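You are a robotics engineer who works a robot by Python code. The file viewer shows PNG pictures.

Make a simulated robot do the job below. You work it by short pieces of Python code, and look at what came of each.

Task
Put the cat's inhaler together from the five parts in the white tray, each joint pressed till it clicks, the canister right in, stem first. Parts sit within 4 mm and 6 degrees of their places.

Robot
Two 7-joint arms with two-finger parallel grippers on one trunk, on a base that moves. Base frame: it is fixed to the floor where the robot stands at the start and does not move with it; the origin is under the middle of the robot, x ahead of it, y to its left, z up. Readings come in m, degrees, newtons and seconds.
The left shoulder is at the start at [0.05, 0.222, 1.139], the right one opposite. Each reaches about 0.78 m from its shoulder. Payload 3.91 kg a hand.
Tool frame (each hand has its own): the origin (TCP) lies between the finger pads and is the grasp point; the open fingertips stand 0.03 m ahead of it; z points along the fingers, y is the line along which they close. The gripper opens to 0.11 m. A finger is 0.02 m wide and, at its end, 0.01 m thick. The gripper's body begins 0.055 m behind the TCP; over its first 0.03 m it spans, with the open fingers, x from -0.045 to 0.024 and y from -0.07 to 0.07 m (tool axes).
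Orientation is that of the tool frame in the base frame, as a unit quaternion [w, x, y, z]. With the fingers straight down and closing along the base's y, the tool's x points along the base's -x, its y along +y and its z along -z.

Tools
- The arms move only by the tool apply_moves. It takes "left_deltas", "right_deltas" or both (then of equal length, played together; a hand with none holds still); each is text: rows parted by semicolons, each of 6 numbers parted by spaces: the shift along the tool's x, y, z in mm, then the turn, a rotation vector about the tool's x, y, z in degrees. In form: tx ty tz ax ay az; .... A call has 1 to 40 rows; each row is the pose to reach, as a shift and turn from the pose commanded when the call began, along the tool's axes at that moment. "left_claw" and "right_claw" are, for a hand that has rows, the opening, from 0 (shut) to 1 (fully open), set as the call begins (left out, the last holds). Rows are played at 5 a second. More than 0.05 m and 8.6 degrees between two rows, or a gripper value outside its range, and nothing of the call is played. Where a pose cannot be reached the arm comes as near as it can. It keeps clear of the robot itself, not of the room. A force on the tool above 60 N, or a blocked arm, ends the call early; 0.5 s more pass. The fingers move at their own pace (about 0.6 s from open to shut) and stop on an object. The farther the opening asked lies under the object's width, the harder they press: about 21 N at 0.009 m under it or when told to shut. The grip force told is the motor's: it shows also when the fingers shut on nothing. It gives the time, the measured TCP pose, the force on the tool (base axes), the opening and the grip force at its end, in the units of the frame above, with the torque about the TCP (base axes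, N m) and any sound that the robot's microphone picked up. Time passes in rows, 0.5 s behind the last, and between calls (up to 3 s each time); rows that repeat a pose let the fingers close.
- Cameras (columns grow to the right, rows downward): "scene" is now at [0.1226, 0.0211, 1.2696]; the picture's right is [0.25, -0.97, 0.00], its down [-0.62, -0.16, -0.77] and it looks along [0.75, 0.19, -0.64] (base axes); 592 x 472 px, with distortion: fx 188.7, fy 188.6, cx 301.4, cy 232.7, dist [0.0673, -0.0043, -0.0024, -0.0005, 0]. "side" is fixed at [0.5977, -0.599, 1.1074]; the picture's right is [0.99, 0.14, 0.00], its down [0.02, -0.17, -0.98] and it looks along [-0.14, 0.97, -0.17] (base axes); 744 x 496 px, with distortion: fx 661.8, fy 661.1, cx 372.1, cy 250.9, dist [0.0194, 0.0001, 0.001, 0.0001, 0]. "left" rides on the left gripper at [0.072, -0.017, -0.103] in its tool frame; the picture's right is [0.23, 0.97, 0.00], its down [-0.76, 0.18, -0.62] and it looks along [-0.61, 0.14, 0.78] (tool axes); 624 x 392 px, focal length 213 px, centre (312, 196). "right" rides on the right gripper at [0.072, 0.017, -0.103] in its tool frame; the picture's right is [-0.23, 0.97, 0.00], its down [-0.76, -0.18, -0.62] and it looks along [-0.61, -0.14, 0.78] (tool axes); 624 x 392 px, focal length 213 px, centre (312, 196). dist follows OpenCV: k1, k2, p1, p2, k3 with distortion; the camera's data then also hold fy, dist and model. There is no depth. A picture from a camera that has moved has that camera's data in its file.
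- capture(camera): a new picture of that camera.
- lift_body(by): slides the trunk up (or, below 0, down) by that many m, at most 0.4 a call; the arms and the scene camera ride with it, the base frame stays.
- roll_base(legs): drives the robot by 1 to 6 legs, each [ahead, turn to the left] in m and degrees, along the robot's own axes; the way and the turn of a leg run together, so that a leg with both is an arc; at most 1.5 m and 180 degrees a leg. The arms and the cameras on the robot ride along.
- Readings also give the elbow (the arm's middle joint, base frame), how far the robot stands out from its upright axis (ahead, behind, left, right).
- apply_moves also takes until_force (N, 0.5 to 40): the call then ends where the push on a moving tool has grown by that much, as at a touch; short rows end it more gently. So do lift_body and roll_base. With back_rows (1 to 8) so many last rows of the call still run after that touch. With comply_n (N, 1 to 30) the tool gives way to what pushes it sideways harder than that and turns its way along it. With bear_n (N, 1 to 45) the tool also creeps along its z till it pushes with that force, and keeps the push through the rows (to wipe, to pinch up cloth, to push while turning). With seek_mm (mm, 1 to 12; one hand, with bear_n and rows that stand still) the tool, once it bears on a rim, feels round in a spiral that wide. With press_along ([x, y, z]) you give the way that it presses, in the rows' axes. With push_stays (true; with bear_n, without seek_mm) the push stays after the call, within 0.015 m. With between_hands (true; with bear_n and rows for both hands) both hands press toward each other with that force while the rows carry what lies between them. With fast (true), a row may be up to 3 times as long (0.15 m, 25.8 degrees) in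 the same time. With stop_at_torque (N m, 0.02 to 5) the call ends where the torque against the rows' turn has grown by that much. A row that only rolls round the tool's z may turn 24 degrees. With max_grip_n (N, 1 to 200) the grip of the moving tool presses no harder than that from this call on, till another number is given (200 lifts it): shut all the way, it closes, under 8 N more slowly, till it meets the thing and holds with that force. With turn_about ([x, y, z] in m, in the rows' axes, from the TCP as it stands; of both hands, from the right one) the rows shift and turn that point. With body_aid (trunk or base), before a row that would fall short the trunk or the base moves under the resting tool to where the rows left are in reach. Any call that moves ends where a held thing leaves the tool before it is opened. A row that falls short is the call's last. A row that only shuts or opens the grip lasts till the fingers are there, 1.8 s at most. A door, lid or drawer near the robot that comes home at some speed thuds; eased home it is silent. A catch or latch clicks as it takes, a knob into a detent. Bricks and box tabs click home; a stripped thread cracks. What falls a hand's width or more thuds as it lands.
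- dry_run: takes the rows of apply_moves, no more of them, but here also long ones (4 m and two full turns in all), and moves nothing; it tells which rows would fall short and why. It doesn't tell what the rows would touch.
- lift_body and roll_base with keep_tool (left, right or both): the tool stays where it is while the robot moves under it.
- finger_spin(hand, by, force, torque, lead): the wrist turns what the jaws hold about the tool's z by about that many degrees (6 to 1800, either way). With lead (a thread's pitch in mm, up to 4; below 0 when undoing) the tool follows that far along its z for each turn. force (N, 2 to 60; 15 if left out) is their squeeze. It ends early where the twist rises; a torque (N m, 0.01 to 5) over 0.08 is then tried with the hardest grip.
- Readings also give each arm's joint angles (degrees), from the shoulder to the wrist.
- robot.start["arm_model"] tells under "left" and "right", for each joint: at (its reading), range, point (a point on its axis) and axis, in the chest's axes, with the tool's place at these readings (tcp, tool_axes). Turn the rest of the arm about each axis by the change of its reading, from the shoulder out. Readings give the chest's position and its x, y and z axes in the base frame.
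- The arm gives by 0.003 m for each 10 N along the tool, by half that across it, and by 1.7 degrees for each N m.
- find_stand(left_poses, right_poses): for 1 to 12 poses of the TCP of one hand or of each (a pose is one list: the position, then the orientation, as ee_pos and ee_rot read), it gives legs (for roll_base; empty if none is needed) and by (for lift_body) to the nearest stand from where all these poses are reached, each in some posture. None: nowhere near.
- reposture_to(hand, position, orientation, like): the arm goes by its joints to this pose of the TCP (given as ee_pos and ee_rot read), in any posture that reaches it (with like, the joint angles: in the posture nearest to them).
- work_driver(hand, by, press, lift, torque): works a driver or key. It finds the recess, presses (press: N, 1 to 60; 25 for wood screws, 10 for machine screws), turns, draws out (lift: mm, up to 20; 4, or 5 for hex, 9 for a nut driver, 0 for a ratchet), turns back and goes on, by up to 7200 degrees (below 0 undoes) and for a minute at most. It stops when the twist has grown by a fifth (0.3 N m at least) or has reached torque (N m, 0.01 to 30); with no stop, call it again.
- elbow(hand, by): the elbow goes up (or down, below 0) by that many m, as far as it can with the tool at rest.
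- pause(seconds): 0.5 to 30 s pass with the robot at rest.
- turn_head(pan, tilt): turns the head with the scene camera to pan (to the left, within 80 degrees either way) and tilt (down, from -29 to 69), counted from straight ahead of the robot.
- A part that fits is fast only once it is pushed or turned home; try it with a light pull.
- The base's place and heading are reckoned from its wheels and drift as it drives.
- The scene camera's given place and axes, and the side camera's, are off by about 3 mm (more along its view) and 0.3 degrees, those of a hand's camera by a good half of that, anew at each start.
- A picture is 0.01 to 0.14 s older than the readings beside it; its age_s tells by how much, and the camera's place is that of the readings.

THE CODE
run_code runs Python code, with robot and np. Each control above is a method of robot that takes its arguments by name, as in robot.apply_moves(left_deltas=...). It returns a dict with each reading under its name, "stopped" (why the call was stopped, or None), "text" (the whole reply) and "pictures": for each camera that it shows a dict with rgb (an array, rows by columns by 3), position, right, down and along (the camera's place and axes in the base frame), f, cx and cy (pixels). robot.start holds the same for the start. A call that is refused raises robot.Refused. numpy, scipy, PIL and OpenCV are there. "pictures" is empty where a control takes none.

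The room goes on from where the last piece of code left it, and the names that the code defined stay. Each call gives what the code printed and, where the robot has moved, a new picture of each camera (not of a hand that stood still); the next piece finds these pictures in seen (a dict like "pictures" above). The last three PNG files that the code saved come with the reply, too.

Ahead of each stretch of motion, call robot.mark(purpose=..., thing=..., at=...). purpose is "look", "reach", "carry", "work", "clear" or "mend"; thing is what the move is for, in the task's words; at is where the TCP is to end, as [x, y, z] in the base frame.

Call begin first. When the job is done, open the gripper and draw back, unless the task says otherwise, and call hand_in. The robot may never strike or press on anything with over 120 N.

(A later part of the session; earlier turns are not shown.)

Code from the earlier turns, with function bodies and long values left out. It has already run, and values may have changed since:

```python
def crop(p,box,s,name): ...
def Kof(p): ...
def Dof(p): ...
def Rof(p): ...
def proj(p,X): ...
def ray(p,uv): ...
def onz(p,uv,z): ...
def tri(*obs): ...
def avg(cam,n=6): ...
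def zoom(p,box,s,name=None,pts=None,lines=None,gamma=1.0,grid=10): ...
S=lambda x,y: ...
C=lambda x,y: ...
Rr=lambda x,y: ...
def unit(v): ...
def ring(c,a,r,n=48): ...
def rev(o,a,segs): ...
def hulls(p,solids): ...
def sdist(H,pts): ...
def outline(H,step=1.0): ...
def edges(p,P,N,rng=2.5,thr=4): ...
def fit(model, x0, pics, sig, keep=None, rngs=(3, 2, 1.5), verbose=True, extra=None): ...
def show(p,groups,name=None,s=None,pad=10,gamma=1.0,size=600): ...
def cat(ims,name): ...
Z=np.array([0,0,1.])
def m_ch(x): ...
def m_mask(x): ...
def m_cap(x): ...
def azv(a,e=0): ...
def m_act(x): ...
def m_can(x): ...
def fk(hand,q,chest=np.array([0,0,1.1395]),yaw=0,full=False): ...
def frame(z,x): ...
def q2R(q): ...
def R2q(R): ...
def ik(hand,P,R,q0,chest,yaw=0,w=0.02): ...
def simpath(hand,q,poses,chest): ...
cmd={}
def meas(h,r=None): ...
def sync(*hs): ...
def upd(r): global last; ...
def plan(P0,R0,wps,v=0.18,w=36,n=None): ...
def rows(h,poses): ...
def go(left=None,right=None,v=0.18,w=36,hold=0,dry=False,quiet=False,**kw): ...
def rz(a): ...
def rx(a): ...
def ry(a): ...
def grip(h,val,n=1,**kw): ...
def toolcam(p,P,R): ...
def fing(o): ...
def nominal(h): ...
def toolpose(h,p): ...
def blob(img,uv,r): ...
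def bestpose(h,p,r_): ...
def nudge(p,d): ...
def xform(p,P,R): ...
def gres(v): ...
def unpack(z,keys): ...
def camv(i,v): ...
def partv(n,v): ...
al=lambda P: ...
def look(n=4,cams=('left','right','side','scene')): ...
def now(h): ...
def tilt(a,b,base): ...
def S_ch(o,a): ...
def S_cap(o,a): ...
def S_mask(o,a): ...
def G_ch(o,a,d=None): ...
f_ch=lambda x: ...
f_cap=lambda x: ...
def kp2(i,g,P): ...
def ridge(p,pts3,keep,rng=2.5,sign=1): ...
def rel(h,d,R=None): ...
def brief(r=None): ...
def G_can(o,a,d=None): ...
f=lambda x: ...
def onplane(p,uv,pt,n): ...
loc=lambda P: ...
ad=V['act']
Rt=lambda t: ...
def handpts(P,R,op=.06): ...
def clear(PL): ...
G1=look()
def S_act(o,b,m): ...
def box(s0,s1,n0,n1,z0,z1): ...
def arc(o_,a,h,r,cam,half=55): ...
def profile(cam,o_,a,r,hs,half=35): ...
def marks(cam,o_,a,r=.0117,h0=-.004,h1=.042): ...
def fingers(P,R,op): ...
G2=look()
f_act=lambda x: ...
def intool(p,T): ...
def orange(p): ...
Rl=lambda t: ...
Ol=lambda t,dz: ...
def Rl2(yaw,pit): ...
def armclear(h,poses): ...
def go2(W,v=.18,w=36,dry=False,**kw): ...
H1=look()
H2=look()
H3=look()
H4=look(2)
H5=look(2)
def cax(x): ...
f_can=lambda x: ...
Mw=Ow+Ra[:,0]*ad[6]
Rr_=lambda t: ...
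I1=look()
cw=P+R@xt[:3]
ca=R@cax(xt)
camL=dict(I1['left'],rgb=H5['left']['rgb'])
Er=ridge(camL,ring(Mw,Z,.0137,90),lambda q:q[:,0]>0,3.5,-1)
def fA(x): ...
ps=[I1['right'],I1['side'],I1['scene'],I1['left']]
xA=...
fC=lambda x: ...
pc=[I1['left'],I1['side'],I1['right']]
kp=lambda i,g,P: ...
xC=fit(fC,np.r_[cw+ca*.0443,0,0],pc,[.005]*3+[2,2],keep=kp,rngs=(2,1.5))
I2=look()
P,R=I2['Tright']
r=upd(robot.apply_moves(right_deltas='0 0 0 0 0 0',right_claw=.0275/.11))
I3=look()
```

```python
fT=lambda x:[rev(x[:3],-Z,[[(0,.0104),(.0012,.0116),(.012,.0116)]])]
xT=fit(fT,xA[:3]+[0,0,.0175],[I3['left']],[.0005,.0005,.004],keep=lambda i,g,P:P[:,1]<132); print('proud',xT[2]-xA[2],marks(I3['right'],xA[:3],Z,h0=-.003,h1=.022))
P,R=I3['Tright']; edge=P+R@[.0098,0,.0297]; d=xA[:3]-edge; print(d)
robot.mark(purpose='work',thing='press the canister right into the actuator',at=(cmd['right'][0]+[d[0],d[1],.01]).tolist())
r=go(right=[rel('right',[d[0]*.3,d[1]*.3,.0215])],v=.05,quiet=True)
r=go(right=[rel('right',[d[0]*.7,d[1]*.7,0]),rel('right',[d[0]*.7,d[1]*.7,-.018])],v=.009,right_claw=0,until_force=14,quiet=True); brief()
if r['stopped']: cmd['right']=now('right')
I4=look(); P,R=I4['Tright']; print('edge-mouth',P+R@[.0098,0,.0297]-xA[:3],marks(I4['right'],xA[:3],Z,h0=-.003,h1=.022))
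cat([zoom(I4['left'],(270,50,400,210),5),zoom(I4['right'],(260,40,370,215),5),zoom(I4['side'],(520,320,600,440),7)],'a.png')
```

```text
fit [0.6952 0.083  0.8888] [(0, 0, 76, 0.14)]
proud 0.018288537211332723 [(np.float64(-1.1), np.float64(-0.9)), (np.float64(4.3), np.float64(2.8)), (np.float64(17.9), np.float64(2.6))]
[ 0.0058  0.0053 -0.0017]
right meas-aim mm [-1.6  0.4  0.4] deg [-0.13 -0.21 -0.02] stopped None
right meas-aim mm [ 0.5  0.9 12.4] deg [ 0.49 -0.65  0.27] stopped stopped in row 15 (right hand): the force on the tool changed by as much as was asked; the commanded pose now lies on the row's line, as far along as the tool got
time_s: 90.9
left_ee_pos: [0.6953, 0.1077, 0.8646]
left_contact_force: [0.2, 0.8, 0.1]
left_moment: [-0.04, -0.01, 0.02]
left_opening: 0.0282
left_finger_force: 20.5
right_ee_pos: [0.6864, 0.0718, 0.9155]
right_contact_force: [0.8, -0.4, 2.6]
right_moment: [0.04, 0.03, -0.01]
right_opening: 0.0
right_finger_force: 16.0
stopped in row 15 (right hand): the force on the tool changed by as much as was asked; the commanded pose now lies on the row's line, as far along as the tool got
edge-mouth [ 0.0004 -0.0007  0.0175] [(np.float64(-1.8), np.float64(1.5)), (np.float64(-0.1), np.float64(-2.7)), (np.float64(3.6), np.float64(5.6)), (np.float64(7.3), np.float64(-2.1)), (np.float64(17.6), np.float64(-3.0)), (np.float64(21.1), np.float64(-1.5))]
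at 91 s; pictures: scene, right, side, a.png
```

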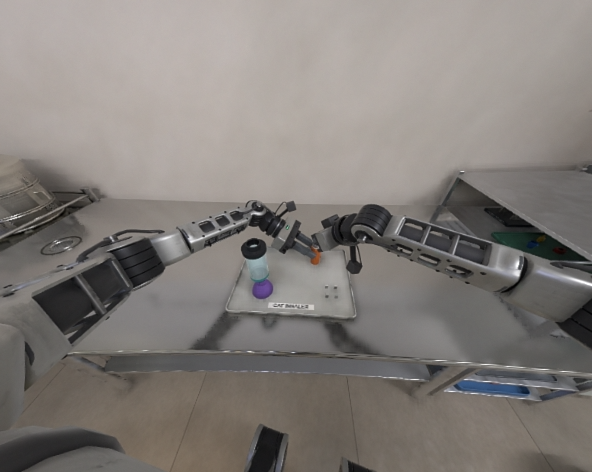

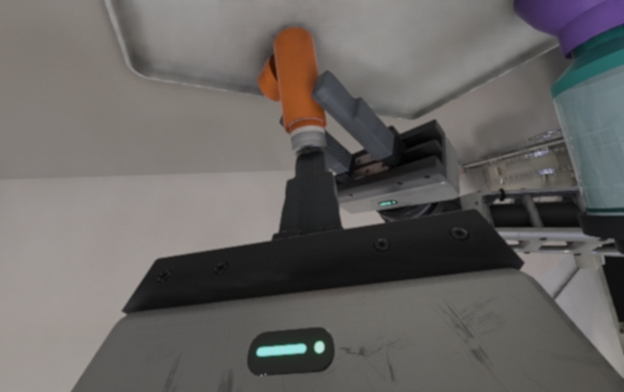

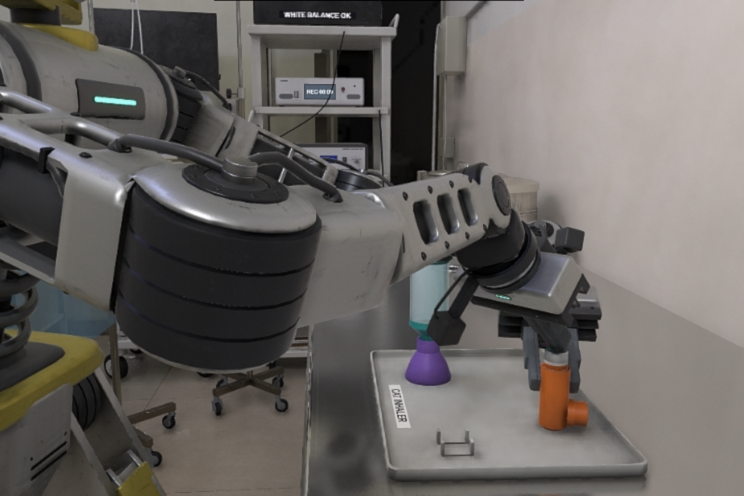

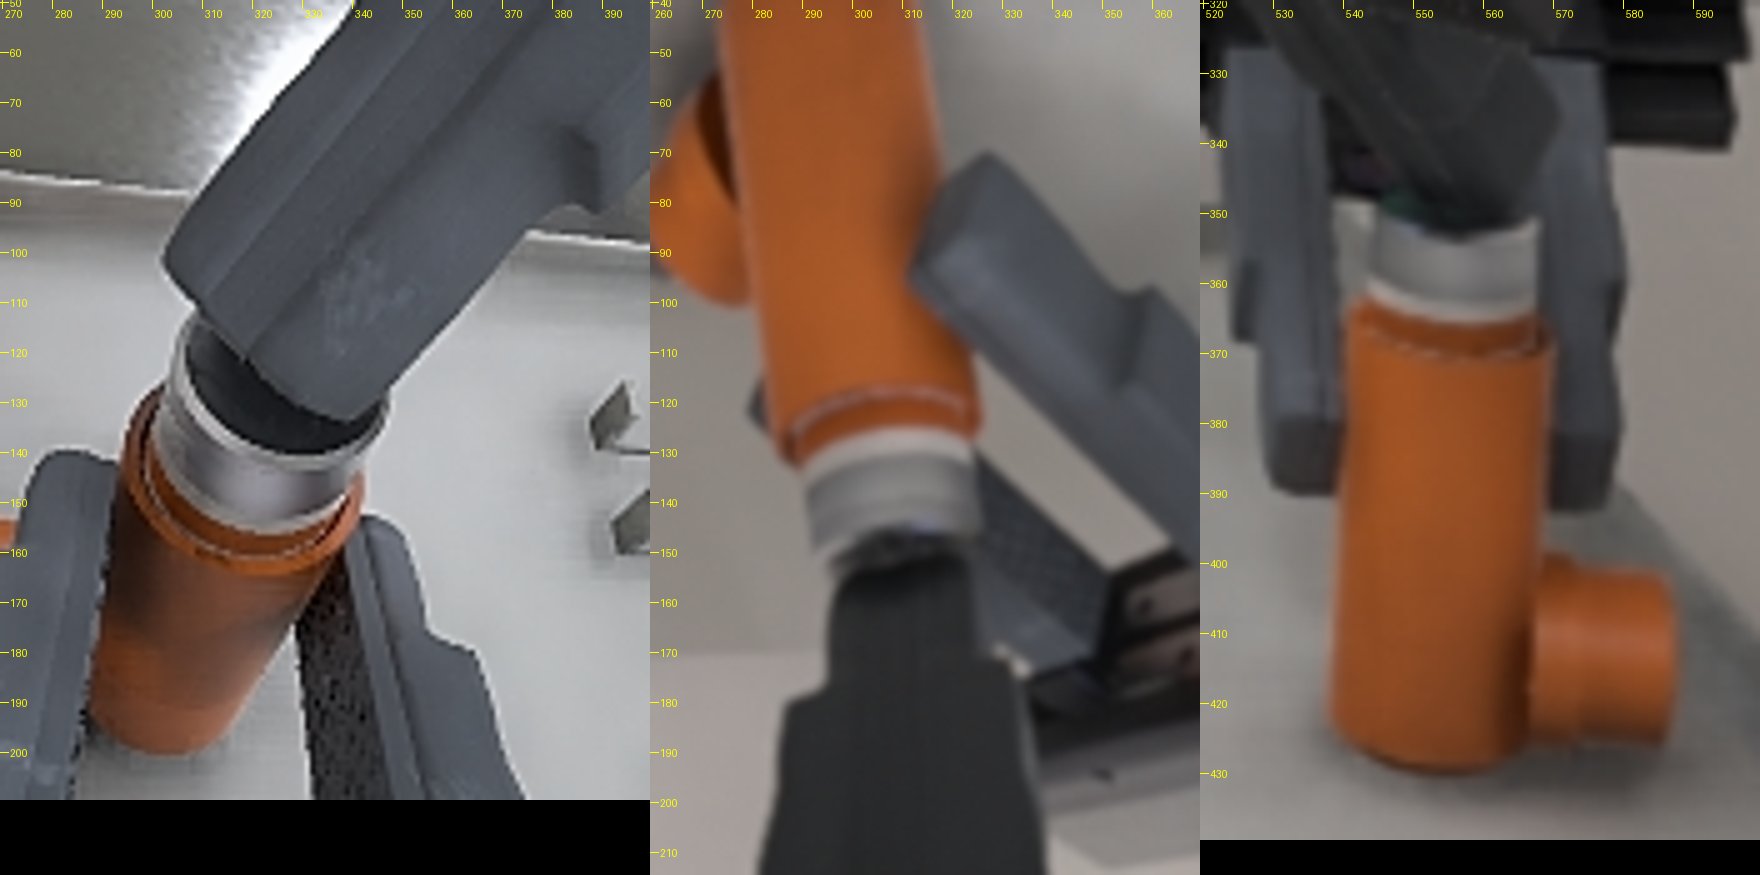

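```python
cmd['right']=(now('right')[0],Rr_(1))
r=go(right=[rel('right',[0,0,-.012])],v=.005,until_force=21,quiet=True); brief()
if r['stopped']: cmd['right']=(now('right')[0],Rr_(1))
I5=look(); P,R=I5['Tright']; print('edge-mouth',P+R@[.0098,0,.0297]-xA[:3],marks(I5['right'],xA[:3],Z,h0=-.003,h1=.022))
cat([zoom(I5['left'],(270,50,400,210),5),zoom(I5['right'],(260,40,370,215),5),zoom(I5['side'],(520,320,600,440),7)],'a.png')
```

```text
right meas-aim mm [-0.2  1.7 12.3] deg [ 0.98 -1.44  0.36] stopped None
time_s: 94.4
left_ee_pos: [0.6949, 0.1078, 0.8644]
left_contact_force: [0.9, 0.0, -2.7]
left_moment: [-0.08, -0.03, 0.02]
left_opening: 0.0282
left_finger_force: 20.7
right_ee_pos: [0.6861, 0.0731, 0.9159]
right_contact_force: [-0.1, -0.9, 20.1]
right_moment: [0.22, -0.2, -0.03]
right_opening: 0.0
right_finger_force: 16.6
edge-mouth [0.0014 0.0004 0.0178] [(np.float64(-1.0), np.float64(2.5)), (np.float64(1.0), np.float64(-3.7)), (np.float64(5.0), np.float64(5.7)), (np.float64(8.6), np.float64(-2.1)), (np.float64(18.9), np.float64(-4.2))]
at 94 s; pictures: scene, side, a.png
```

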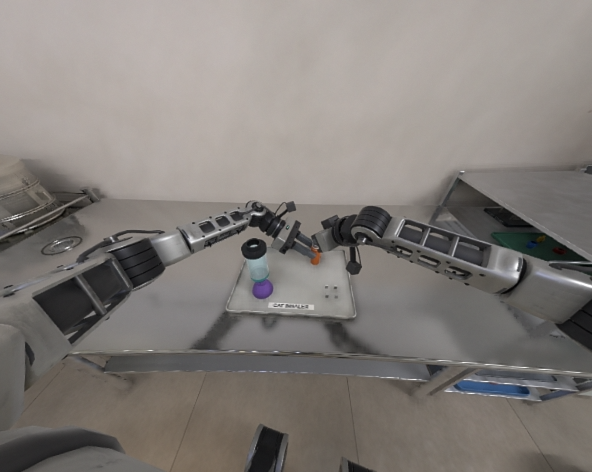

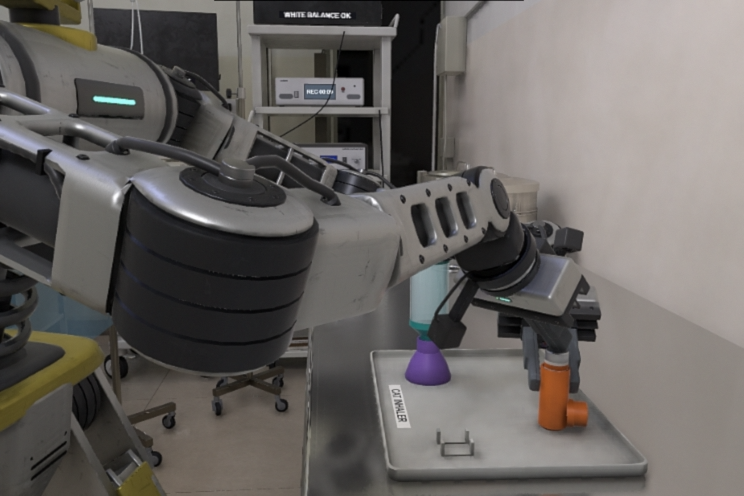

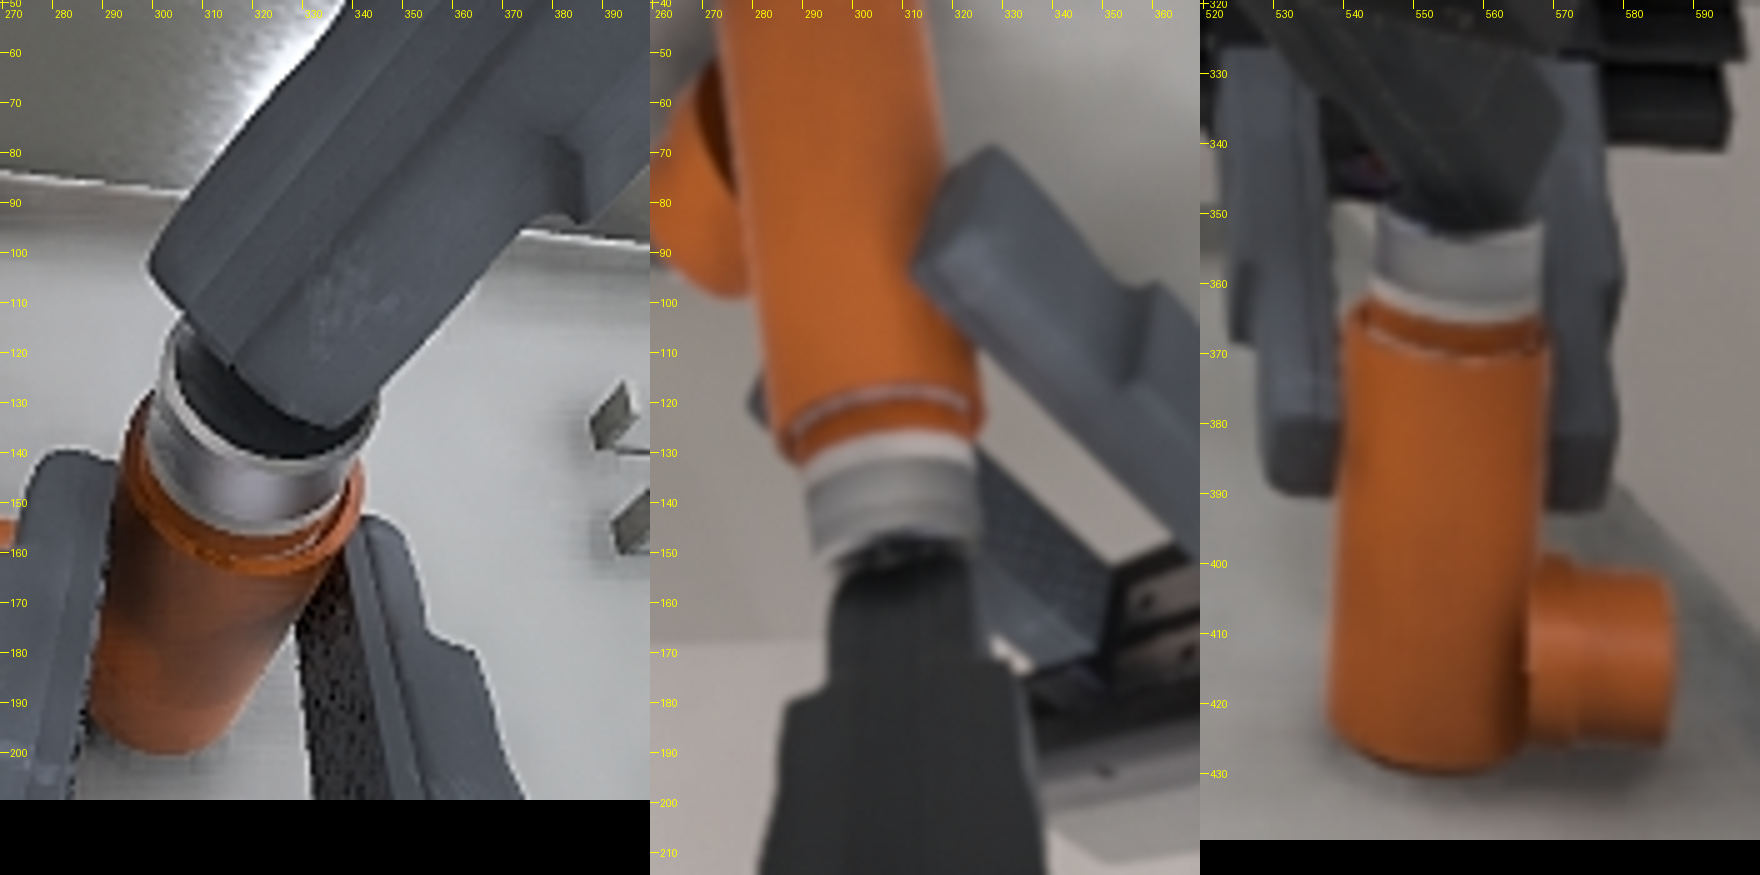

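```python
def enh(p,box,s,lo,hi,**kw):
    a=p['rgb'].astype(float)[...,0]; a=(np.clip((np.log(a+3)-np.log(lo))/(np.log(hi)-np.log(lo)),0,1)*255).astype(np.uint8)
    return zoom(dict(p,rgb=np.dstack([a]*3)),box,s,**kw)
mean=np.mean([h['left']['rgb'].astype(float) for h in (H2,H3,H4,H5)],0)
bA=tilt(xA[3],xA[4],Z); far=unit(np.r_[(xA[:3]-camL['position'])[:2],0])
pts=[xA[:3]-bA*d_+far*.0124 for d_ in (0,.01,.02,.03,.04)]
cat([enh(dict(camL,rgb=mean),(290,118,348,168),14,15,130,pts=pts),enh(dict(camL,rgb=H1['left']['rgb']),(290,118,348,168),14,15,110,pts=pts)],'a.png')
cat([enh(G1['right'],(418,0,480,60),12,8,120),enh(G2['right'],(460,0,520,50),12,8,120)],'b.png')
for I in (I3,I4,I5):
    x=fit(fT,xA[:3]+[0,0,.0175],[I['left'],I['side']],[.002,.002,.004],keep=lambda i,g,P:[(P[:,0]<306)&(P[:,1]<135)|(P[:,0]>335)&(P[:,1]>130)&(P[:,1]<143),(P[:,1]>352)&(P[:,1]<360)&(I is not I3)][i]); print((x-xA[:3])*1000)
```

```text
fit [0.6953 0.0834 0.8884] [(0, 0, 36, 0.2)]
[ 0.5819  0.5091 17.9145]
fit [0.6948 0.083  0.8886] [(0, 0, 35, 0.22), (1, 0, 16, 0.66)]
[ 0.0642  0.1167 18.1611]
fit [0.6952 0.0837 0.8884] [(0, 0, 35, 0.19), (1, 0, 17, 0.23)]
[ 0.4002  0.8131 17.9288]
at 94 s; pictures: a.png, b.png
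```

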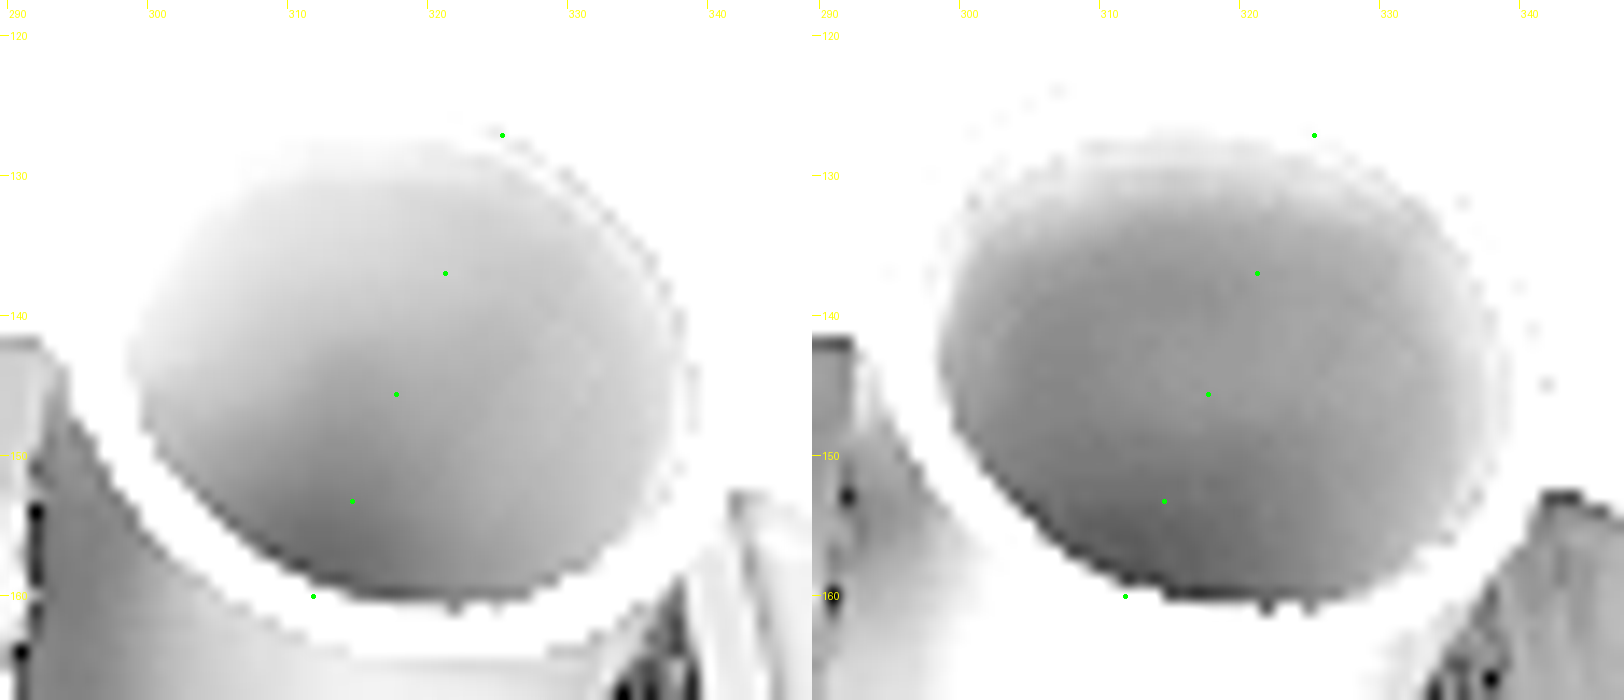

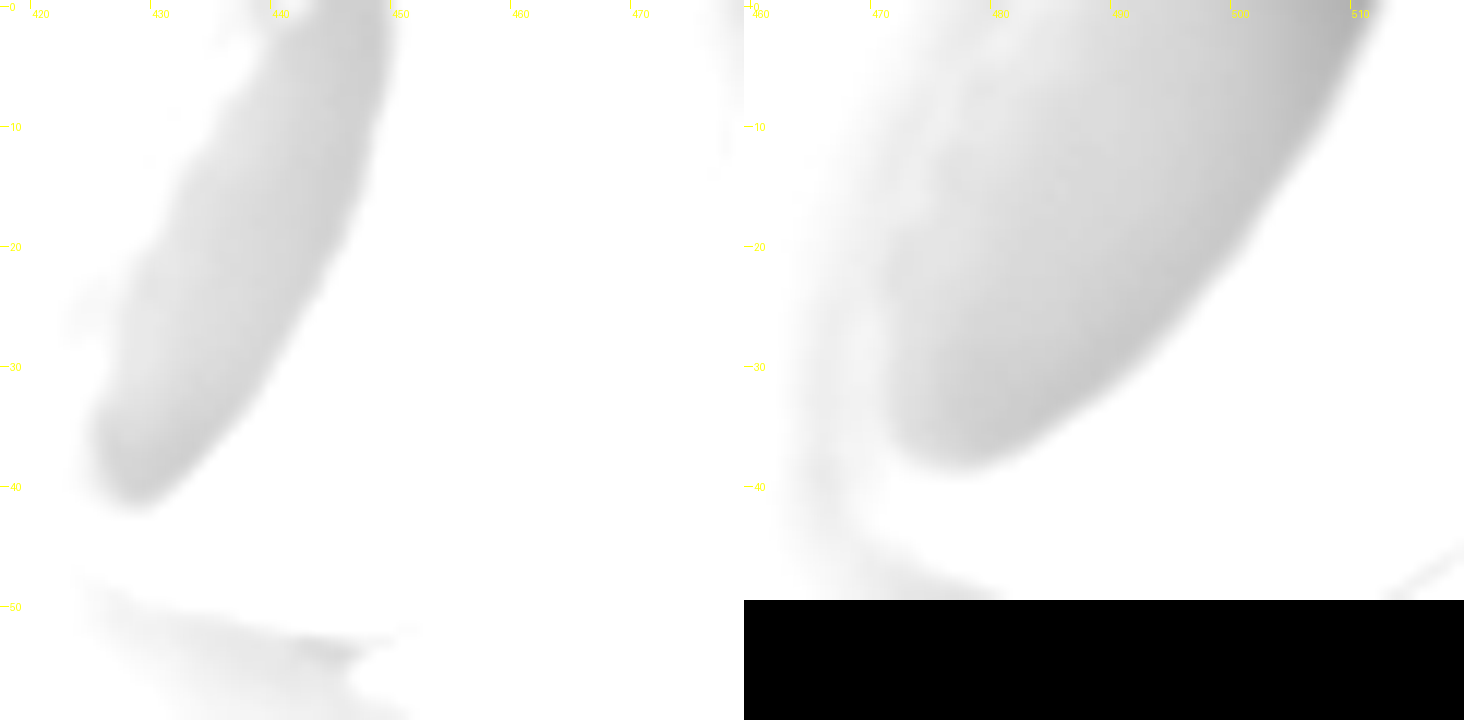

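```python
r=go(right=[rel('right',-Z*.005-azv(50)*.001)],v=.004,until_force=12,quiet=True); brief()
if r['stopped']: cmd['right']=(now('right')[0],Rr_(1))
I6=look(); P,R=I6['Tright']; print('edge-mouth',P+R@[.0098,0,.0297]-xA[:3],marks(I6['right'],xA[:3],Z,h0=-.003,h1=.022))
cat([zoom(I6['left'],(270,50,400,210),5),zoom(I6['right'],(260,40,370,215),5),zoom(I6['side'],(520,320,600,440),7)],'a.png')
```

```text
right meas-aim mm [ 0.4  2.5 17. ] deg [ 1.24 -1.55  0.17] stopped None
time_s: 96.6
left_ee_pos: [0.6944, 0.108, 0.8638]
left_contact_force: [1.3, 0.1, -4.9]
left_moment: [-0.02, -0.05, 0.03]
left_opening: 0.0282
left_finger_force: 20.6
right_ee_pos: [0.6861, 0.0731, 0.9156]
right_contact_force: [1.6, 0.3, 25.4]
right_moment: [0.28, -0.25, 0.0]
right_opening: 0.0
right_finger_force: 16.6
edge-mouth [0.001  0.001  0.0174] [(np.float64(-1.7), np.float64(2.5)), (np.float64(0.2), np.float64(-3.4)), (np.float64(4.5), np.float64(5.6)), (np.float64(8.0), np.float64(-2.0)), (np.float64(18.3), np.float64(-3.6))]
at 97 s; pictures: scene, side, a.png
```

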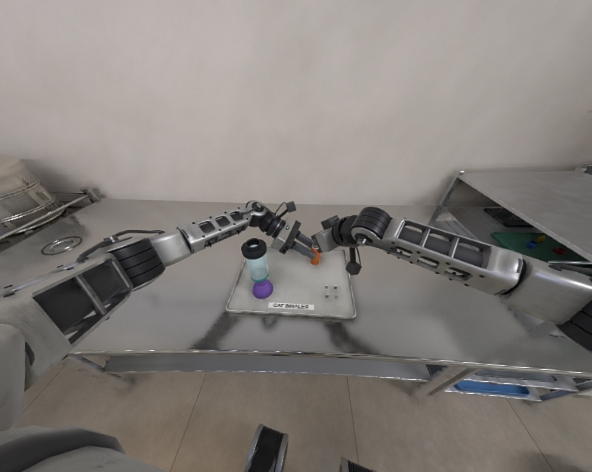

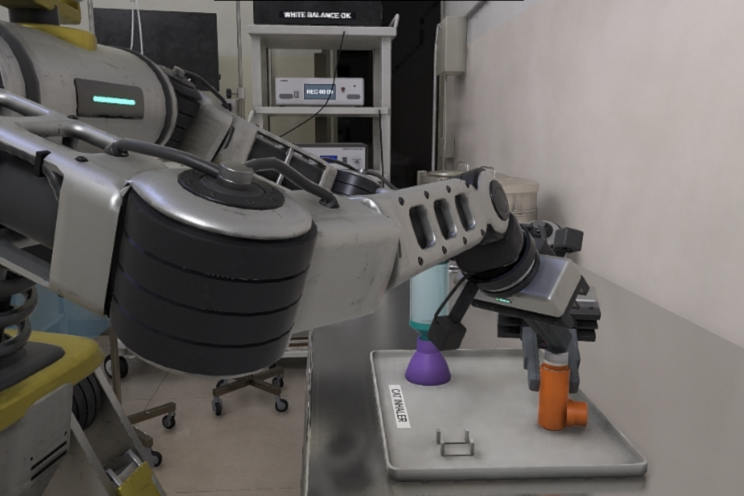

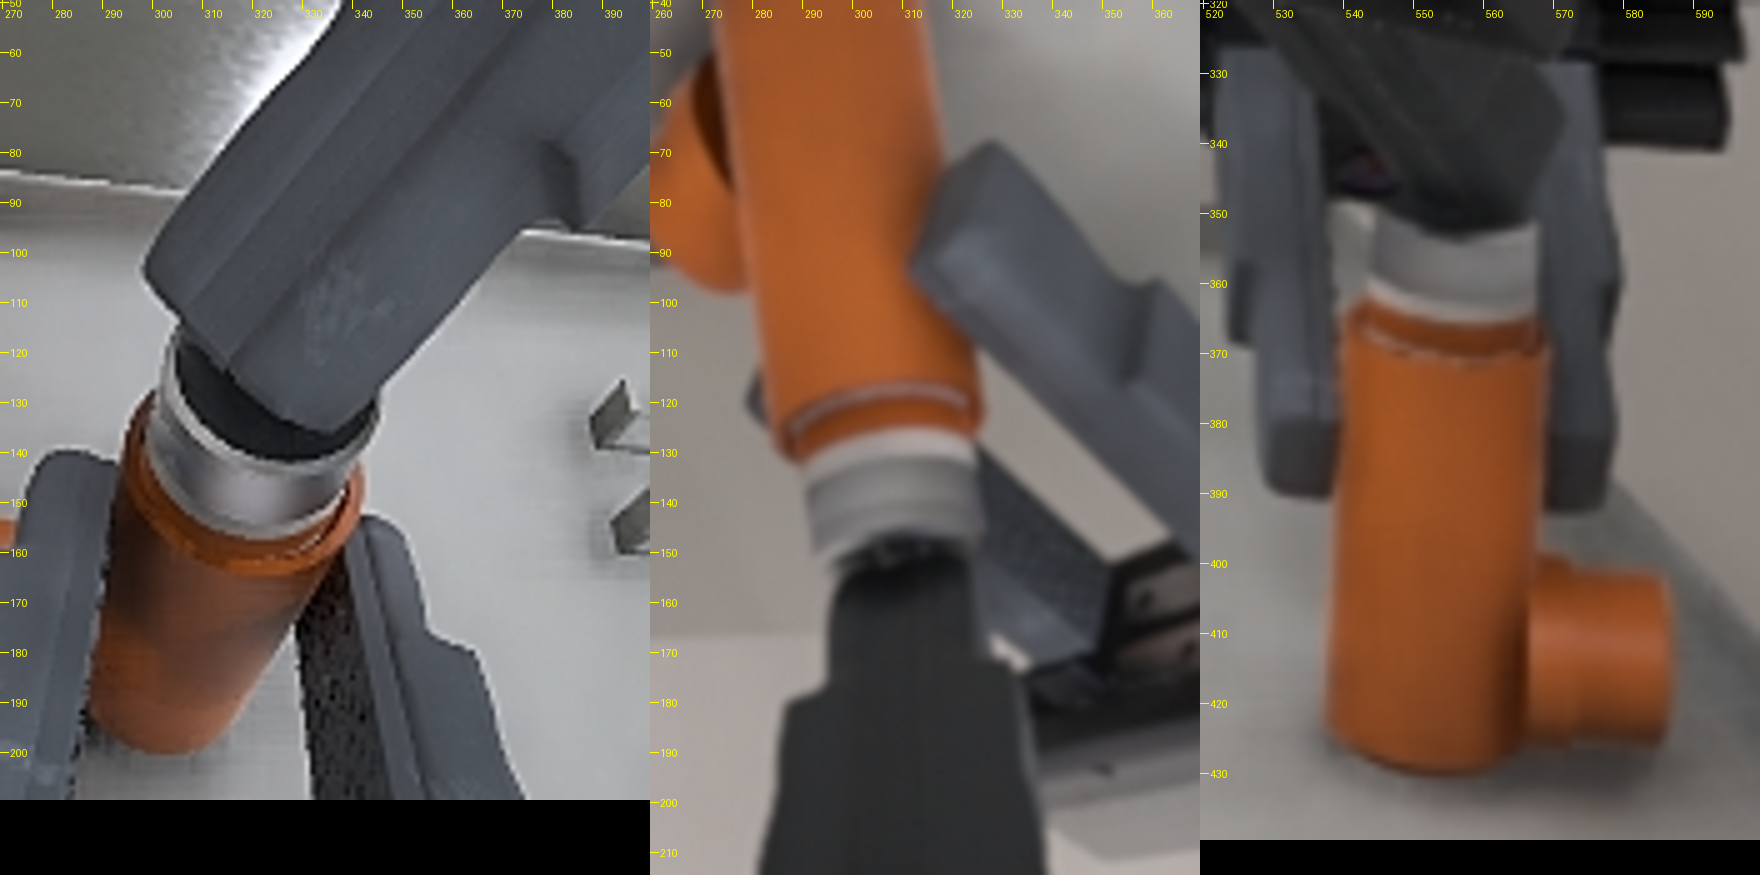

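```python
Rr=Rr_(1); eT=np.array([.0098,0,.0297])
def Rpose(h,t=0,n=0): return (xA[:3]+Z*h+azv(50)*t+azv(140)*n-Rr@eT,Rr)
print(cmd['right'][0]-Rpose(0)[0])
robot.mark(purpose='work',thing='light pull to check the canister',at=Rpose(.005)[0].tolist())
r=go(right=[Rpose(.021)],v=.03,quiet=True)
r=go(right=[Rpose(.020,-.001),Rpose(.005,-.001)],v=.012,right_claw=.030/.11,until_force=4,quiet=True); brief()
if r['stopped']: cmd['right']=(now('right')[0],Rr)
I7=look(); P,R=I7['Tright']; print('edge-mouth',P+R@eT-xA[:3],marks(I7['right'],xA[:3],Z,h0=-.003,h1=.022))
cat([zoom(I7['left'],(270,50,400,210),5),zoom(I7['right'],(260,40,370,215),5),zoom(I7['side'],(520,320,600,440),7)],'a.png')
```

```text
[-0.0001 -0.0015  0.0002]
right meas-aim mm [ 0.3 -0.2 -0.8] deg [-0.21 -0.08 -0.28] stopped None
right meas-aim mm [-0.5  0.5 -0.4] deg [-0.21 -0.08 -0.28] stopped None
time_s: 100.6
left_ee_pos: [0.6969, 0.1081, 0.8642]
left_contact_force: [-0.6, -0.2, 1.0]
left_moment: [-0.01, -0.05, 0.0]
left_opening: 0.0282
left_finger_force: 21.0
right_ee_pos: [0.6846, 0.0719, 0.903]
right_contact_force: [-0.2, 0.0, 0.1]
right_moment: [0.0, -0.02, -0.02]
right_opening: 0.0301
right_finger_force: 0.1
edge-mouth [-0.0006 -0.001   0.0051] [(np.float64(4.7), np.float64(3.9)), (np.float64(16.8), np.float64(-2.3)), (np.float64(18.3), np.float64(4.0))]
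at 101 s; pictures: scene, right, side, a.png
```

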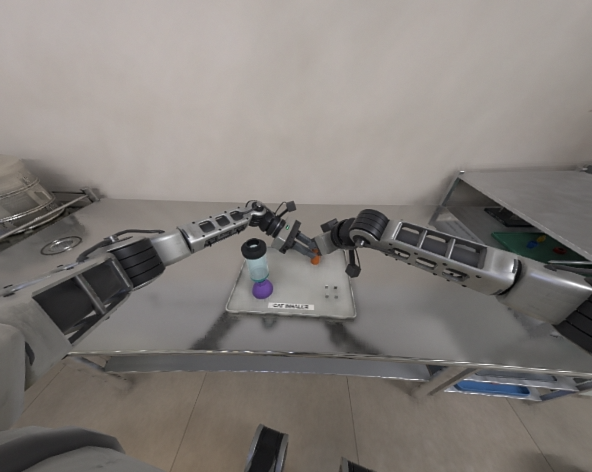

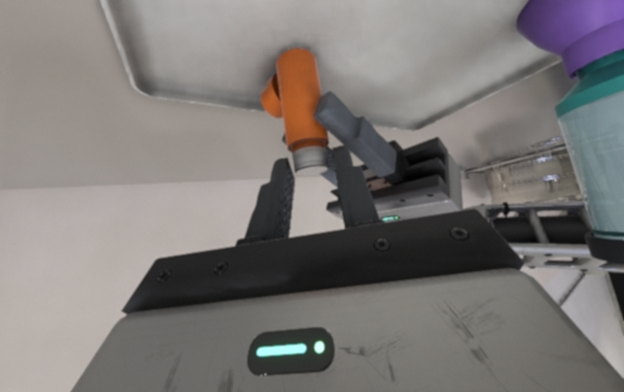

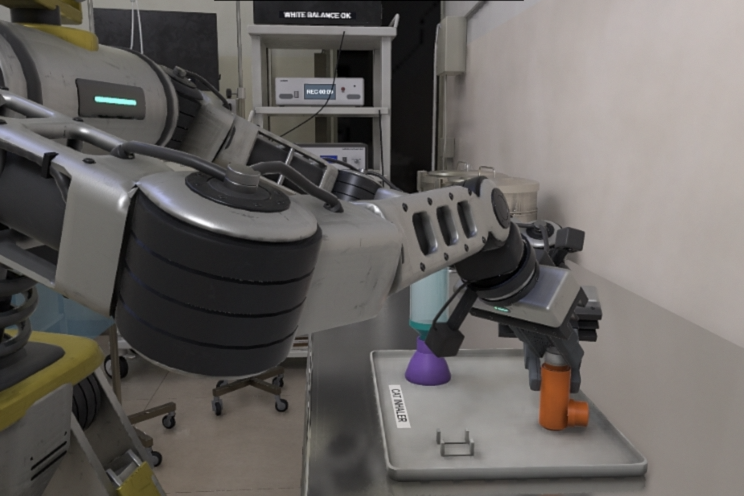

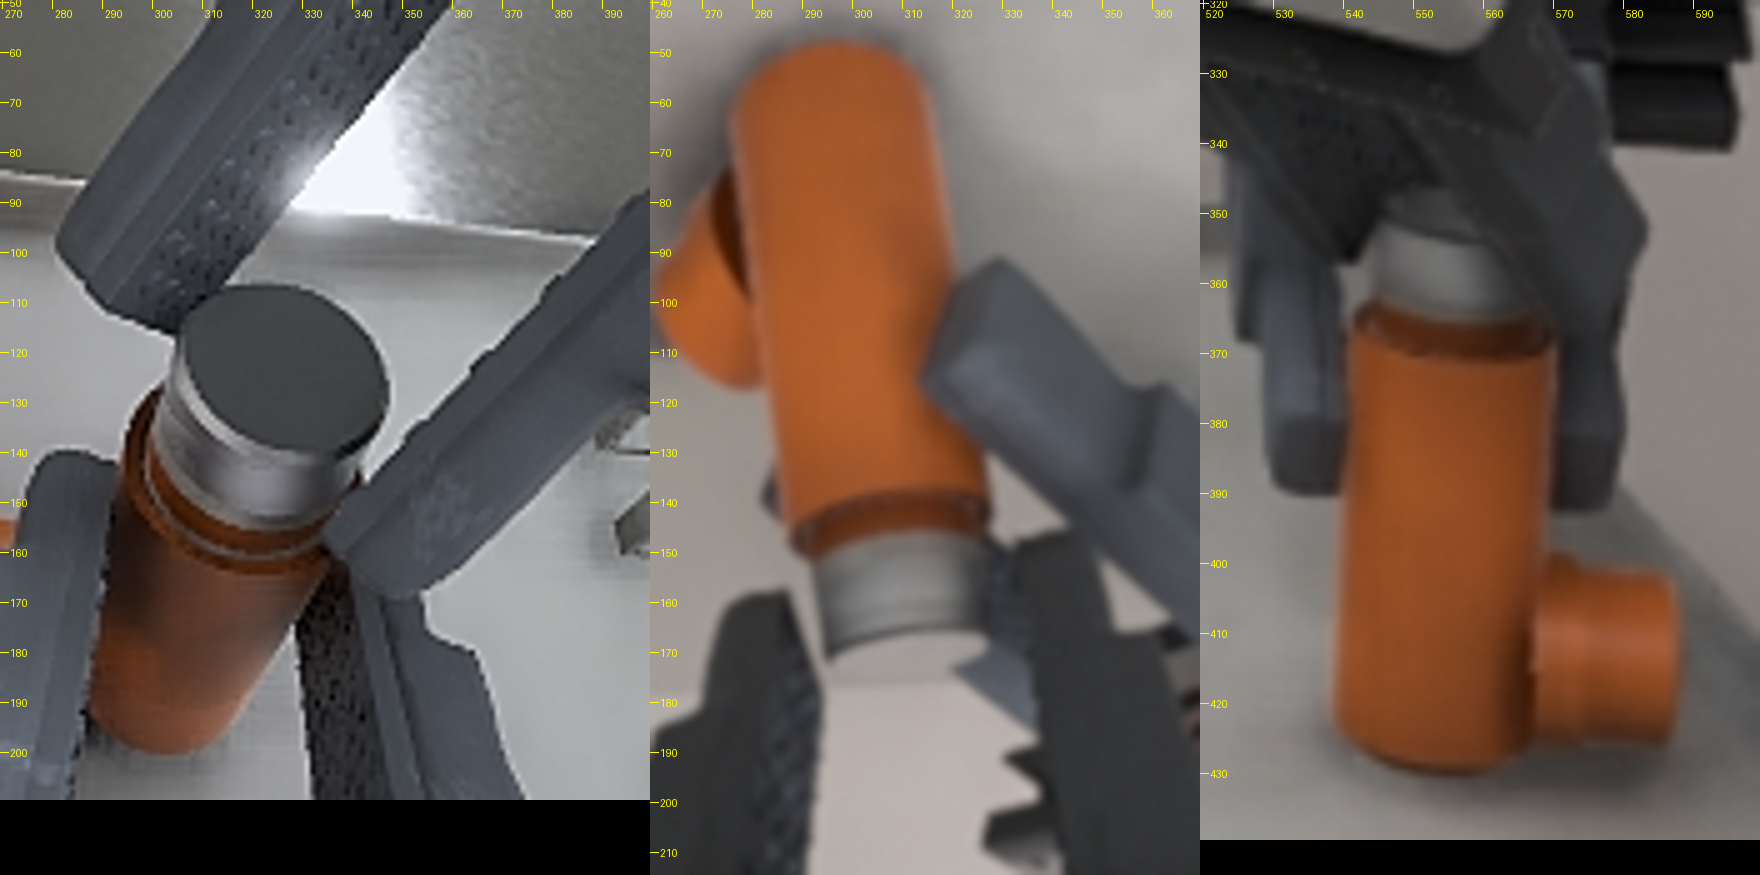

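```python
r=upd(robot.apply_moves(right_deltas='0 0 0 0 0 0',right_claw=0)); brief()
I8=look(2)
r=go(right=[rel('right',Z*.005)],v=.006,until_force=4,quiet=True); brief()
if r['stopped']: cmd['right']=(now('right')[0],Rr)
I9=look(); P,R=I9['Tright']; print('edge-mouth',P+R@eT-xA[:3],marks(I9['right'],xA[:3],Z,h0=-.003,h1=.027))
cat([zoom(I9['left'],(270,50,400,210),5),zoom(I9['right'],(260,40,370,215),5),zoom(I9['side'],(520,320,600,440),7)],'a.png')
```

```text
time_s: 101.2
left_ee_pos: [0.6969, 0.1081, 0.8642]
left_contact_force: [-0.8, 0.4, 1.4]
left_mean force: [0.48, 0.28, 0.89]
left_moment: [-0.01, -0.03, -0.02]
left_opening: 0.0282
left_finger_force: 20.6
right_ee_pos: [0.6846, 0.072, 0.9031]
right_contact_force: [0.8, 0.1, 0.2]
right_mean force: [0.11, 0.23, 0.0]
right_moment: [0.0, 0.0, 0.01]
right_opening: 0.022
right_finger_force: 21.2
right meas-aim mm [-0.9 -0.2 -2.2] deg [-0.21 -0.08 -0.28] stopped None
time_s: 103.0
left_ee_pos: [0.6968, 0.1081, 0.8642]
left_contact_force: [0.5, -0.1, 0.7]
left_moment: [-0.06, 0.01, -0.05]
left_opening: 0.0282
left_finger_force: 20.9
right_ee_pos: [0.6842, 0.0712, 0.9062]
right_contact_force: [0.0, -0.2, -0.4]
right_moment: [0.02, 0.0, -0.01]
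right_opening: 0.022
right_finger_force: 21.1
edge-mouth [-0.0011 -0.0021  0.0094] [(np.float64(-0.6), np.float64(3.1)), (np.float64(4.6), np.float64(-4.6)), (np.float64(8.6), np.float64(4.0)), (np.float64(21.0), np.float64(-1.9)), (np.float64(22.5), np.float64(3.8))]
at 103 s; pictures: scene, right, side, a.png
```

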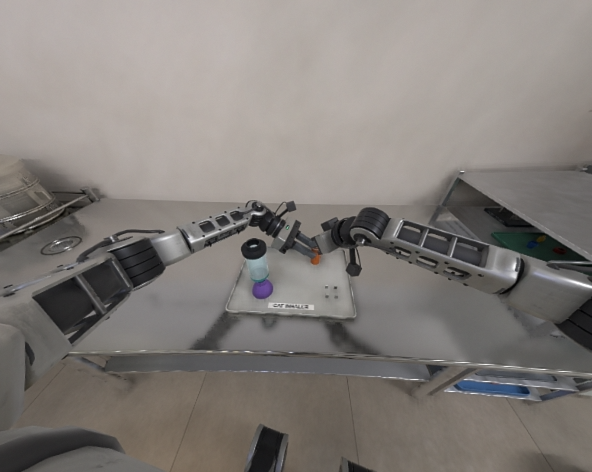

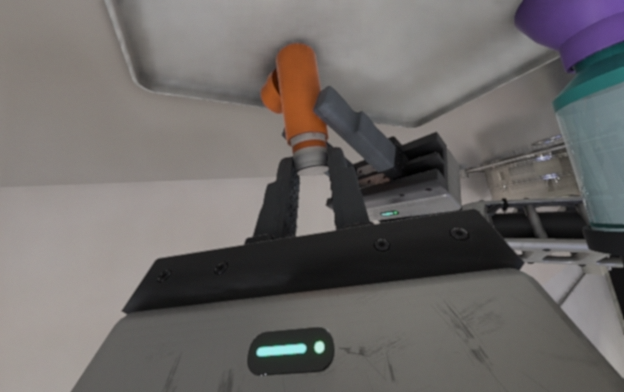

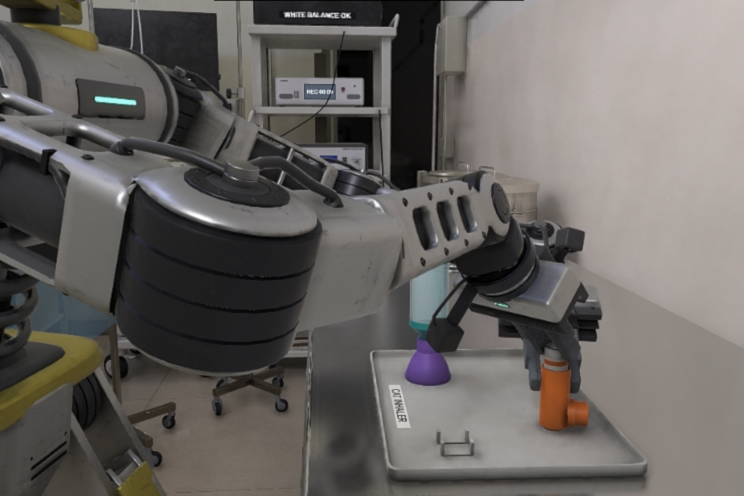

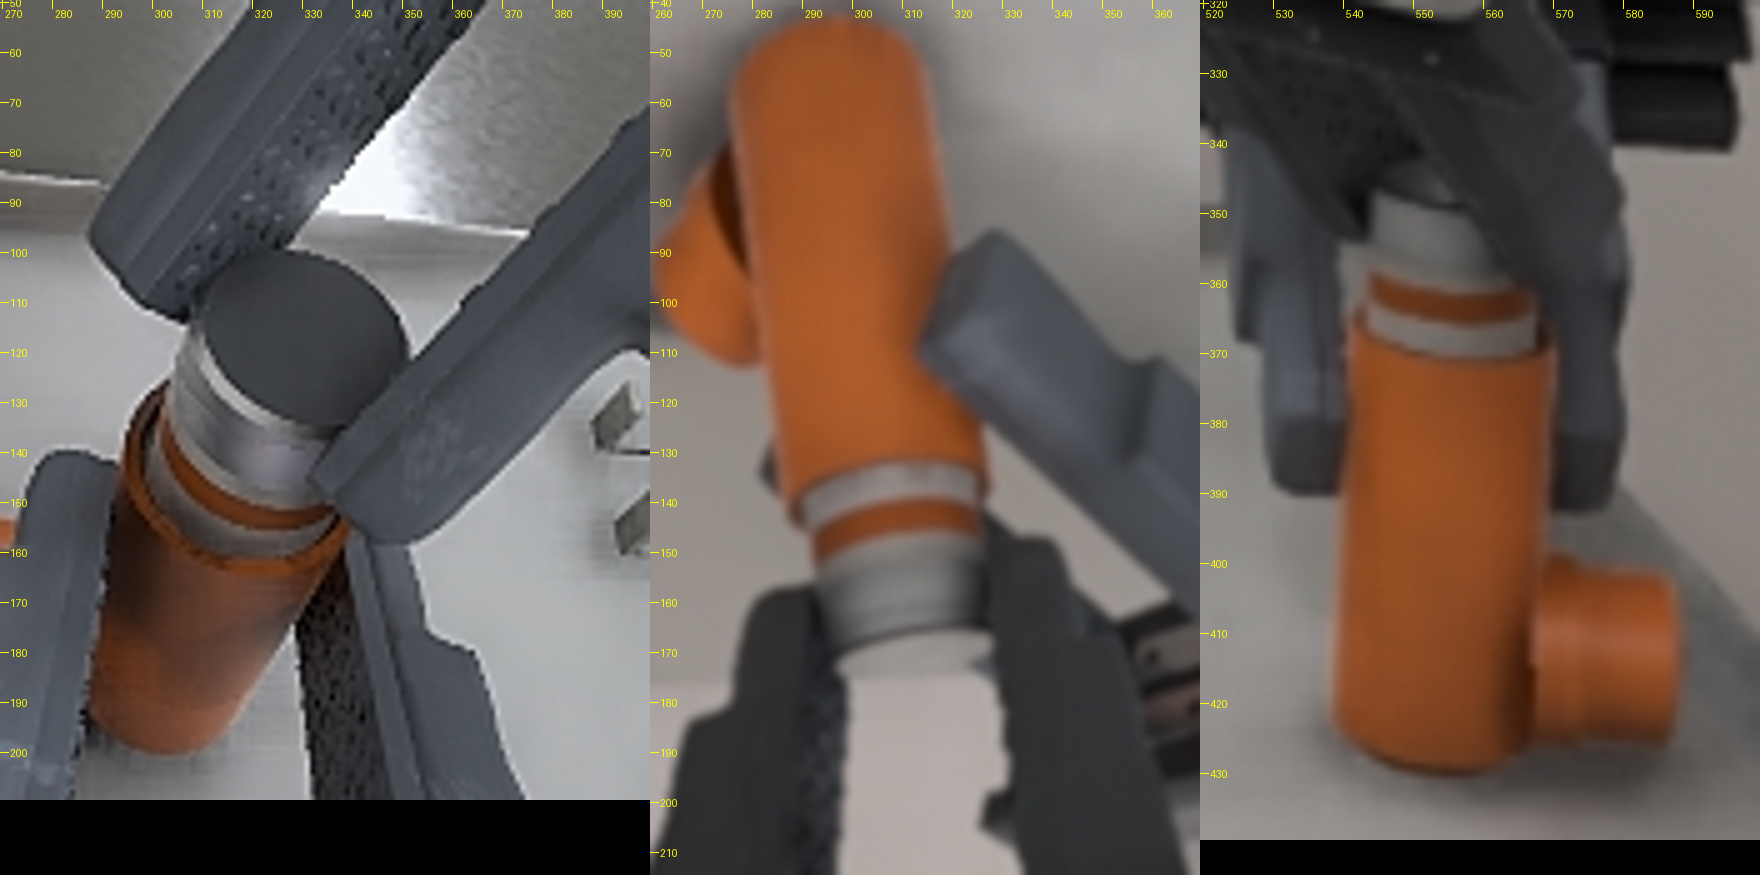

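```python
robot.mark(purpose='work',thing='press the canister right in again',at=Rpose(.003)[0].tolist())
pa=(now('right')[1].T@-Z).round(3).tolist(); print(pa)
r=upd(robot.apply_moves(right_deltas='; '.join(['0 0 0 0 0 0']*5),bear_n=15,seek_mm=1.5,press_along=pa)); brief()
cmd['right']=now('right')
J1=look(); P,R=J1['Tright']; print('edge-mouth',P+R@eT-xA[:3],marks(J1['right'],xA[:3],Z,h0=-.003,h1=.027))
cat([zoom(J1['left'],(270,50,400,210),5),zoom(J1['right'],(260,40,370,215),5),zoom(J1['side'],(520,320,600,440),7)],'a.png')
```

```text
[0.706, 0.004, 0.708]
time_s: 120.4
left_ee_pos: [0.6965, 0.1079, 0.864]
left_contact_force: [0.1, -1.2, -0.6]
left_mean force: [0.28, 0.26, -0.41]
left_moment: [-0.03, -0.07, 0.01]
left_opening: 0.0282
left_finger_force: 21.0
right_ee_pos: [0.685, 0.0706, 0.9004]
right_contact_force: [1.5, 1.8, 7.8]
right_mean force: [-0.11, -0.25, 7.68]
right_moment: [0.22, -0.12, -0.01]
right_opening: 0.0218
right_finger_force: 21.3
the right tool went since the first touch: [-0.0003, -0.0008, -0.002]
edge-mouth [-0.     -0.002   0.0025] [(np.float64(-1.1), np.float64(-1.5)), (np.float64(3.8), np.float64(3.3)), (np.float64(15.7), np.float64(-1.7)), (np.float64(17.5), np.float64(4.0)), (np.float64(21.9), np.float64(1.0))]
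at 120 s; pictures: scene, right, side, a.png
```

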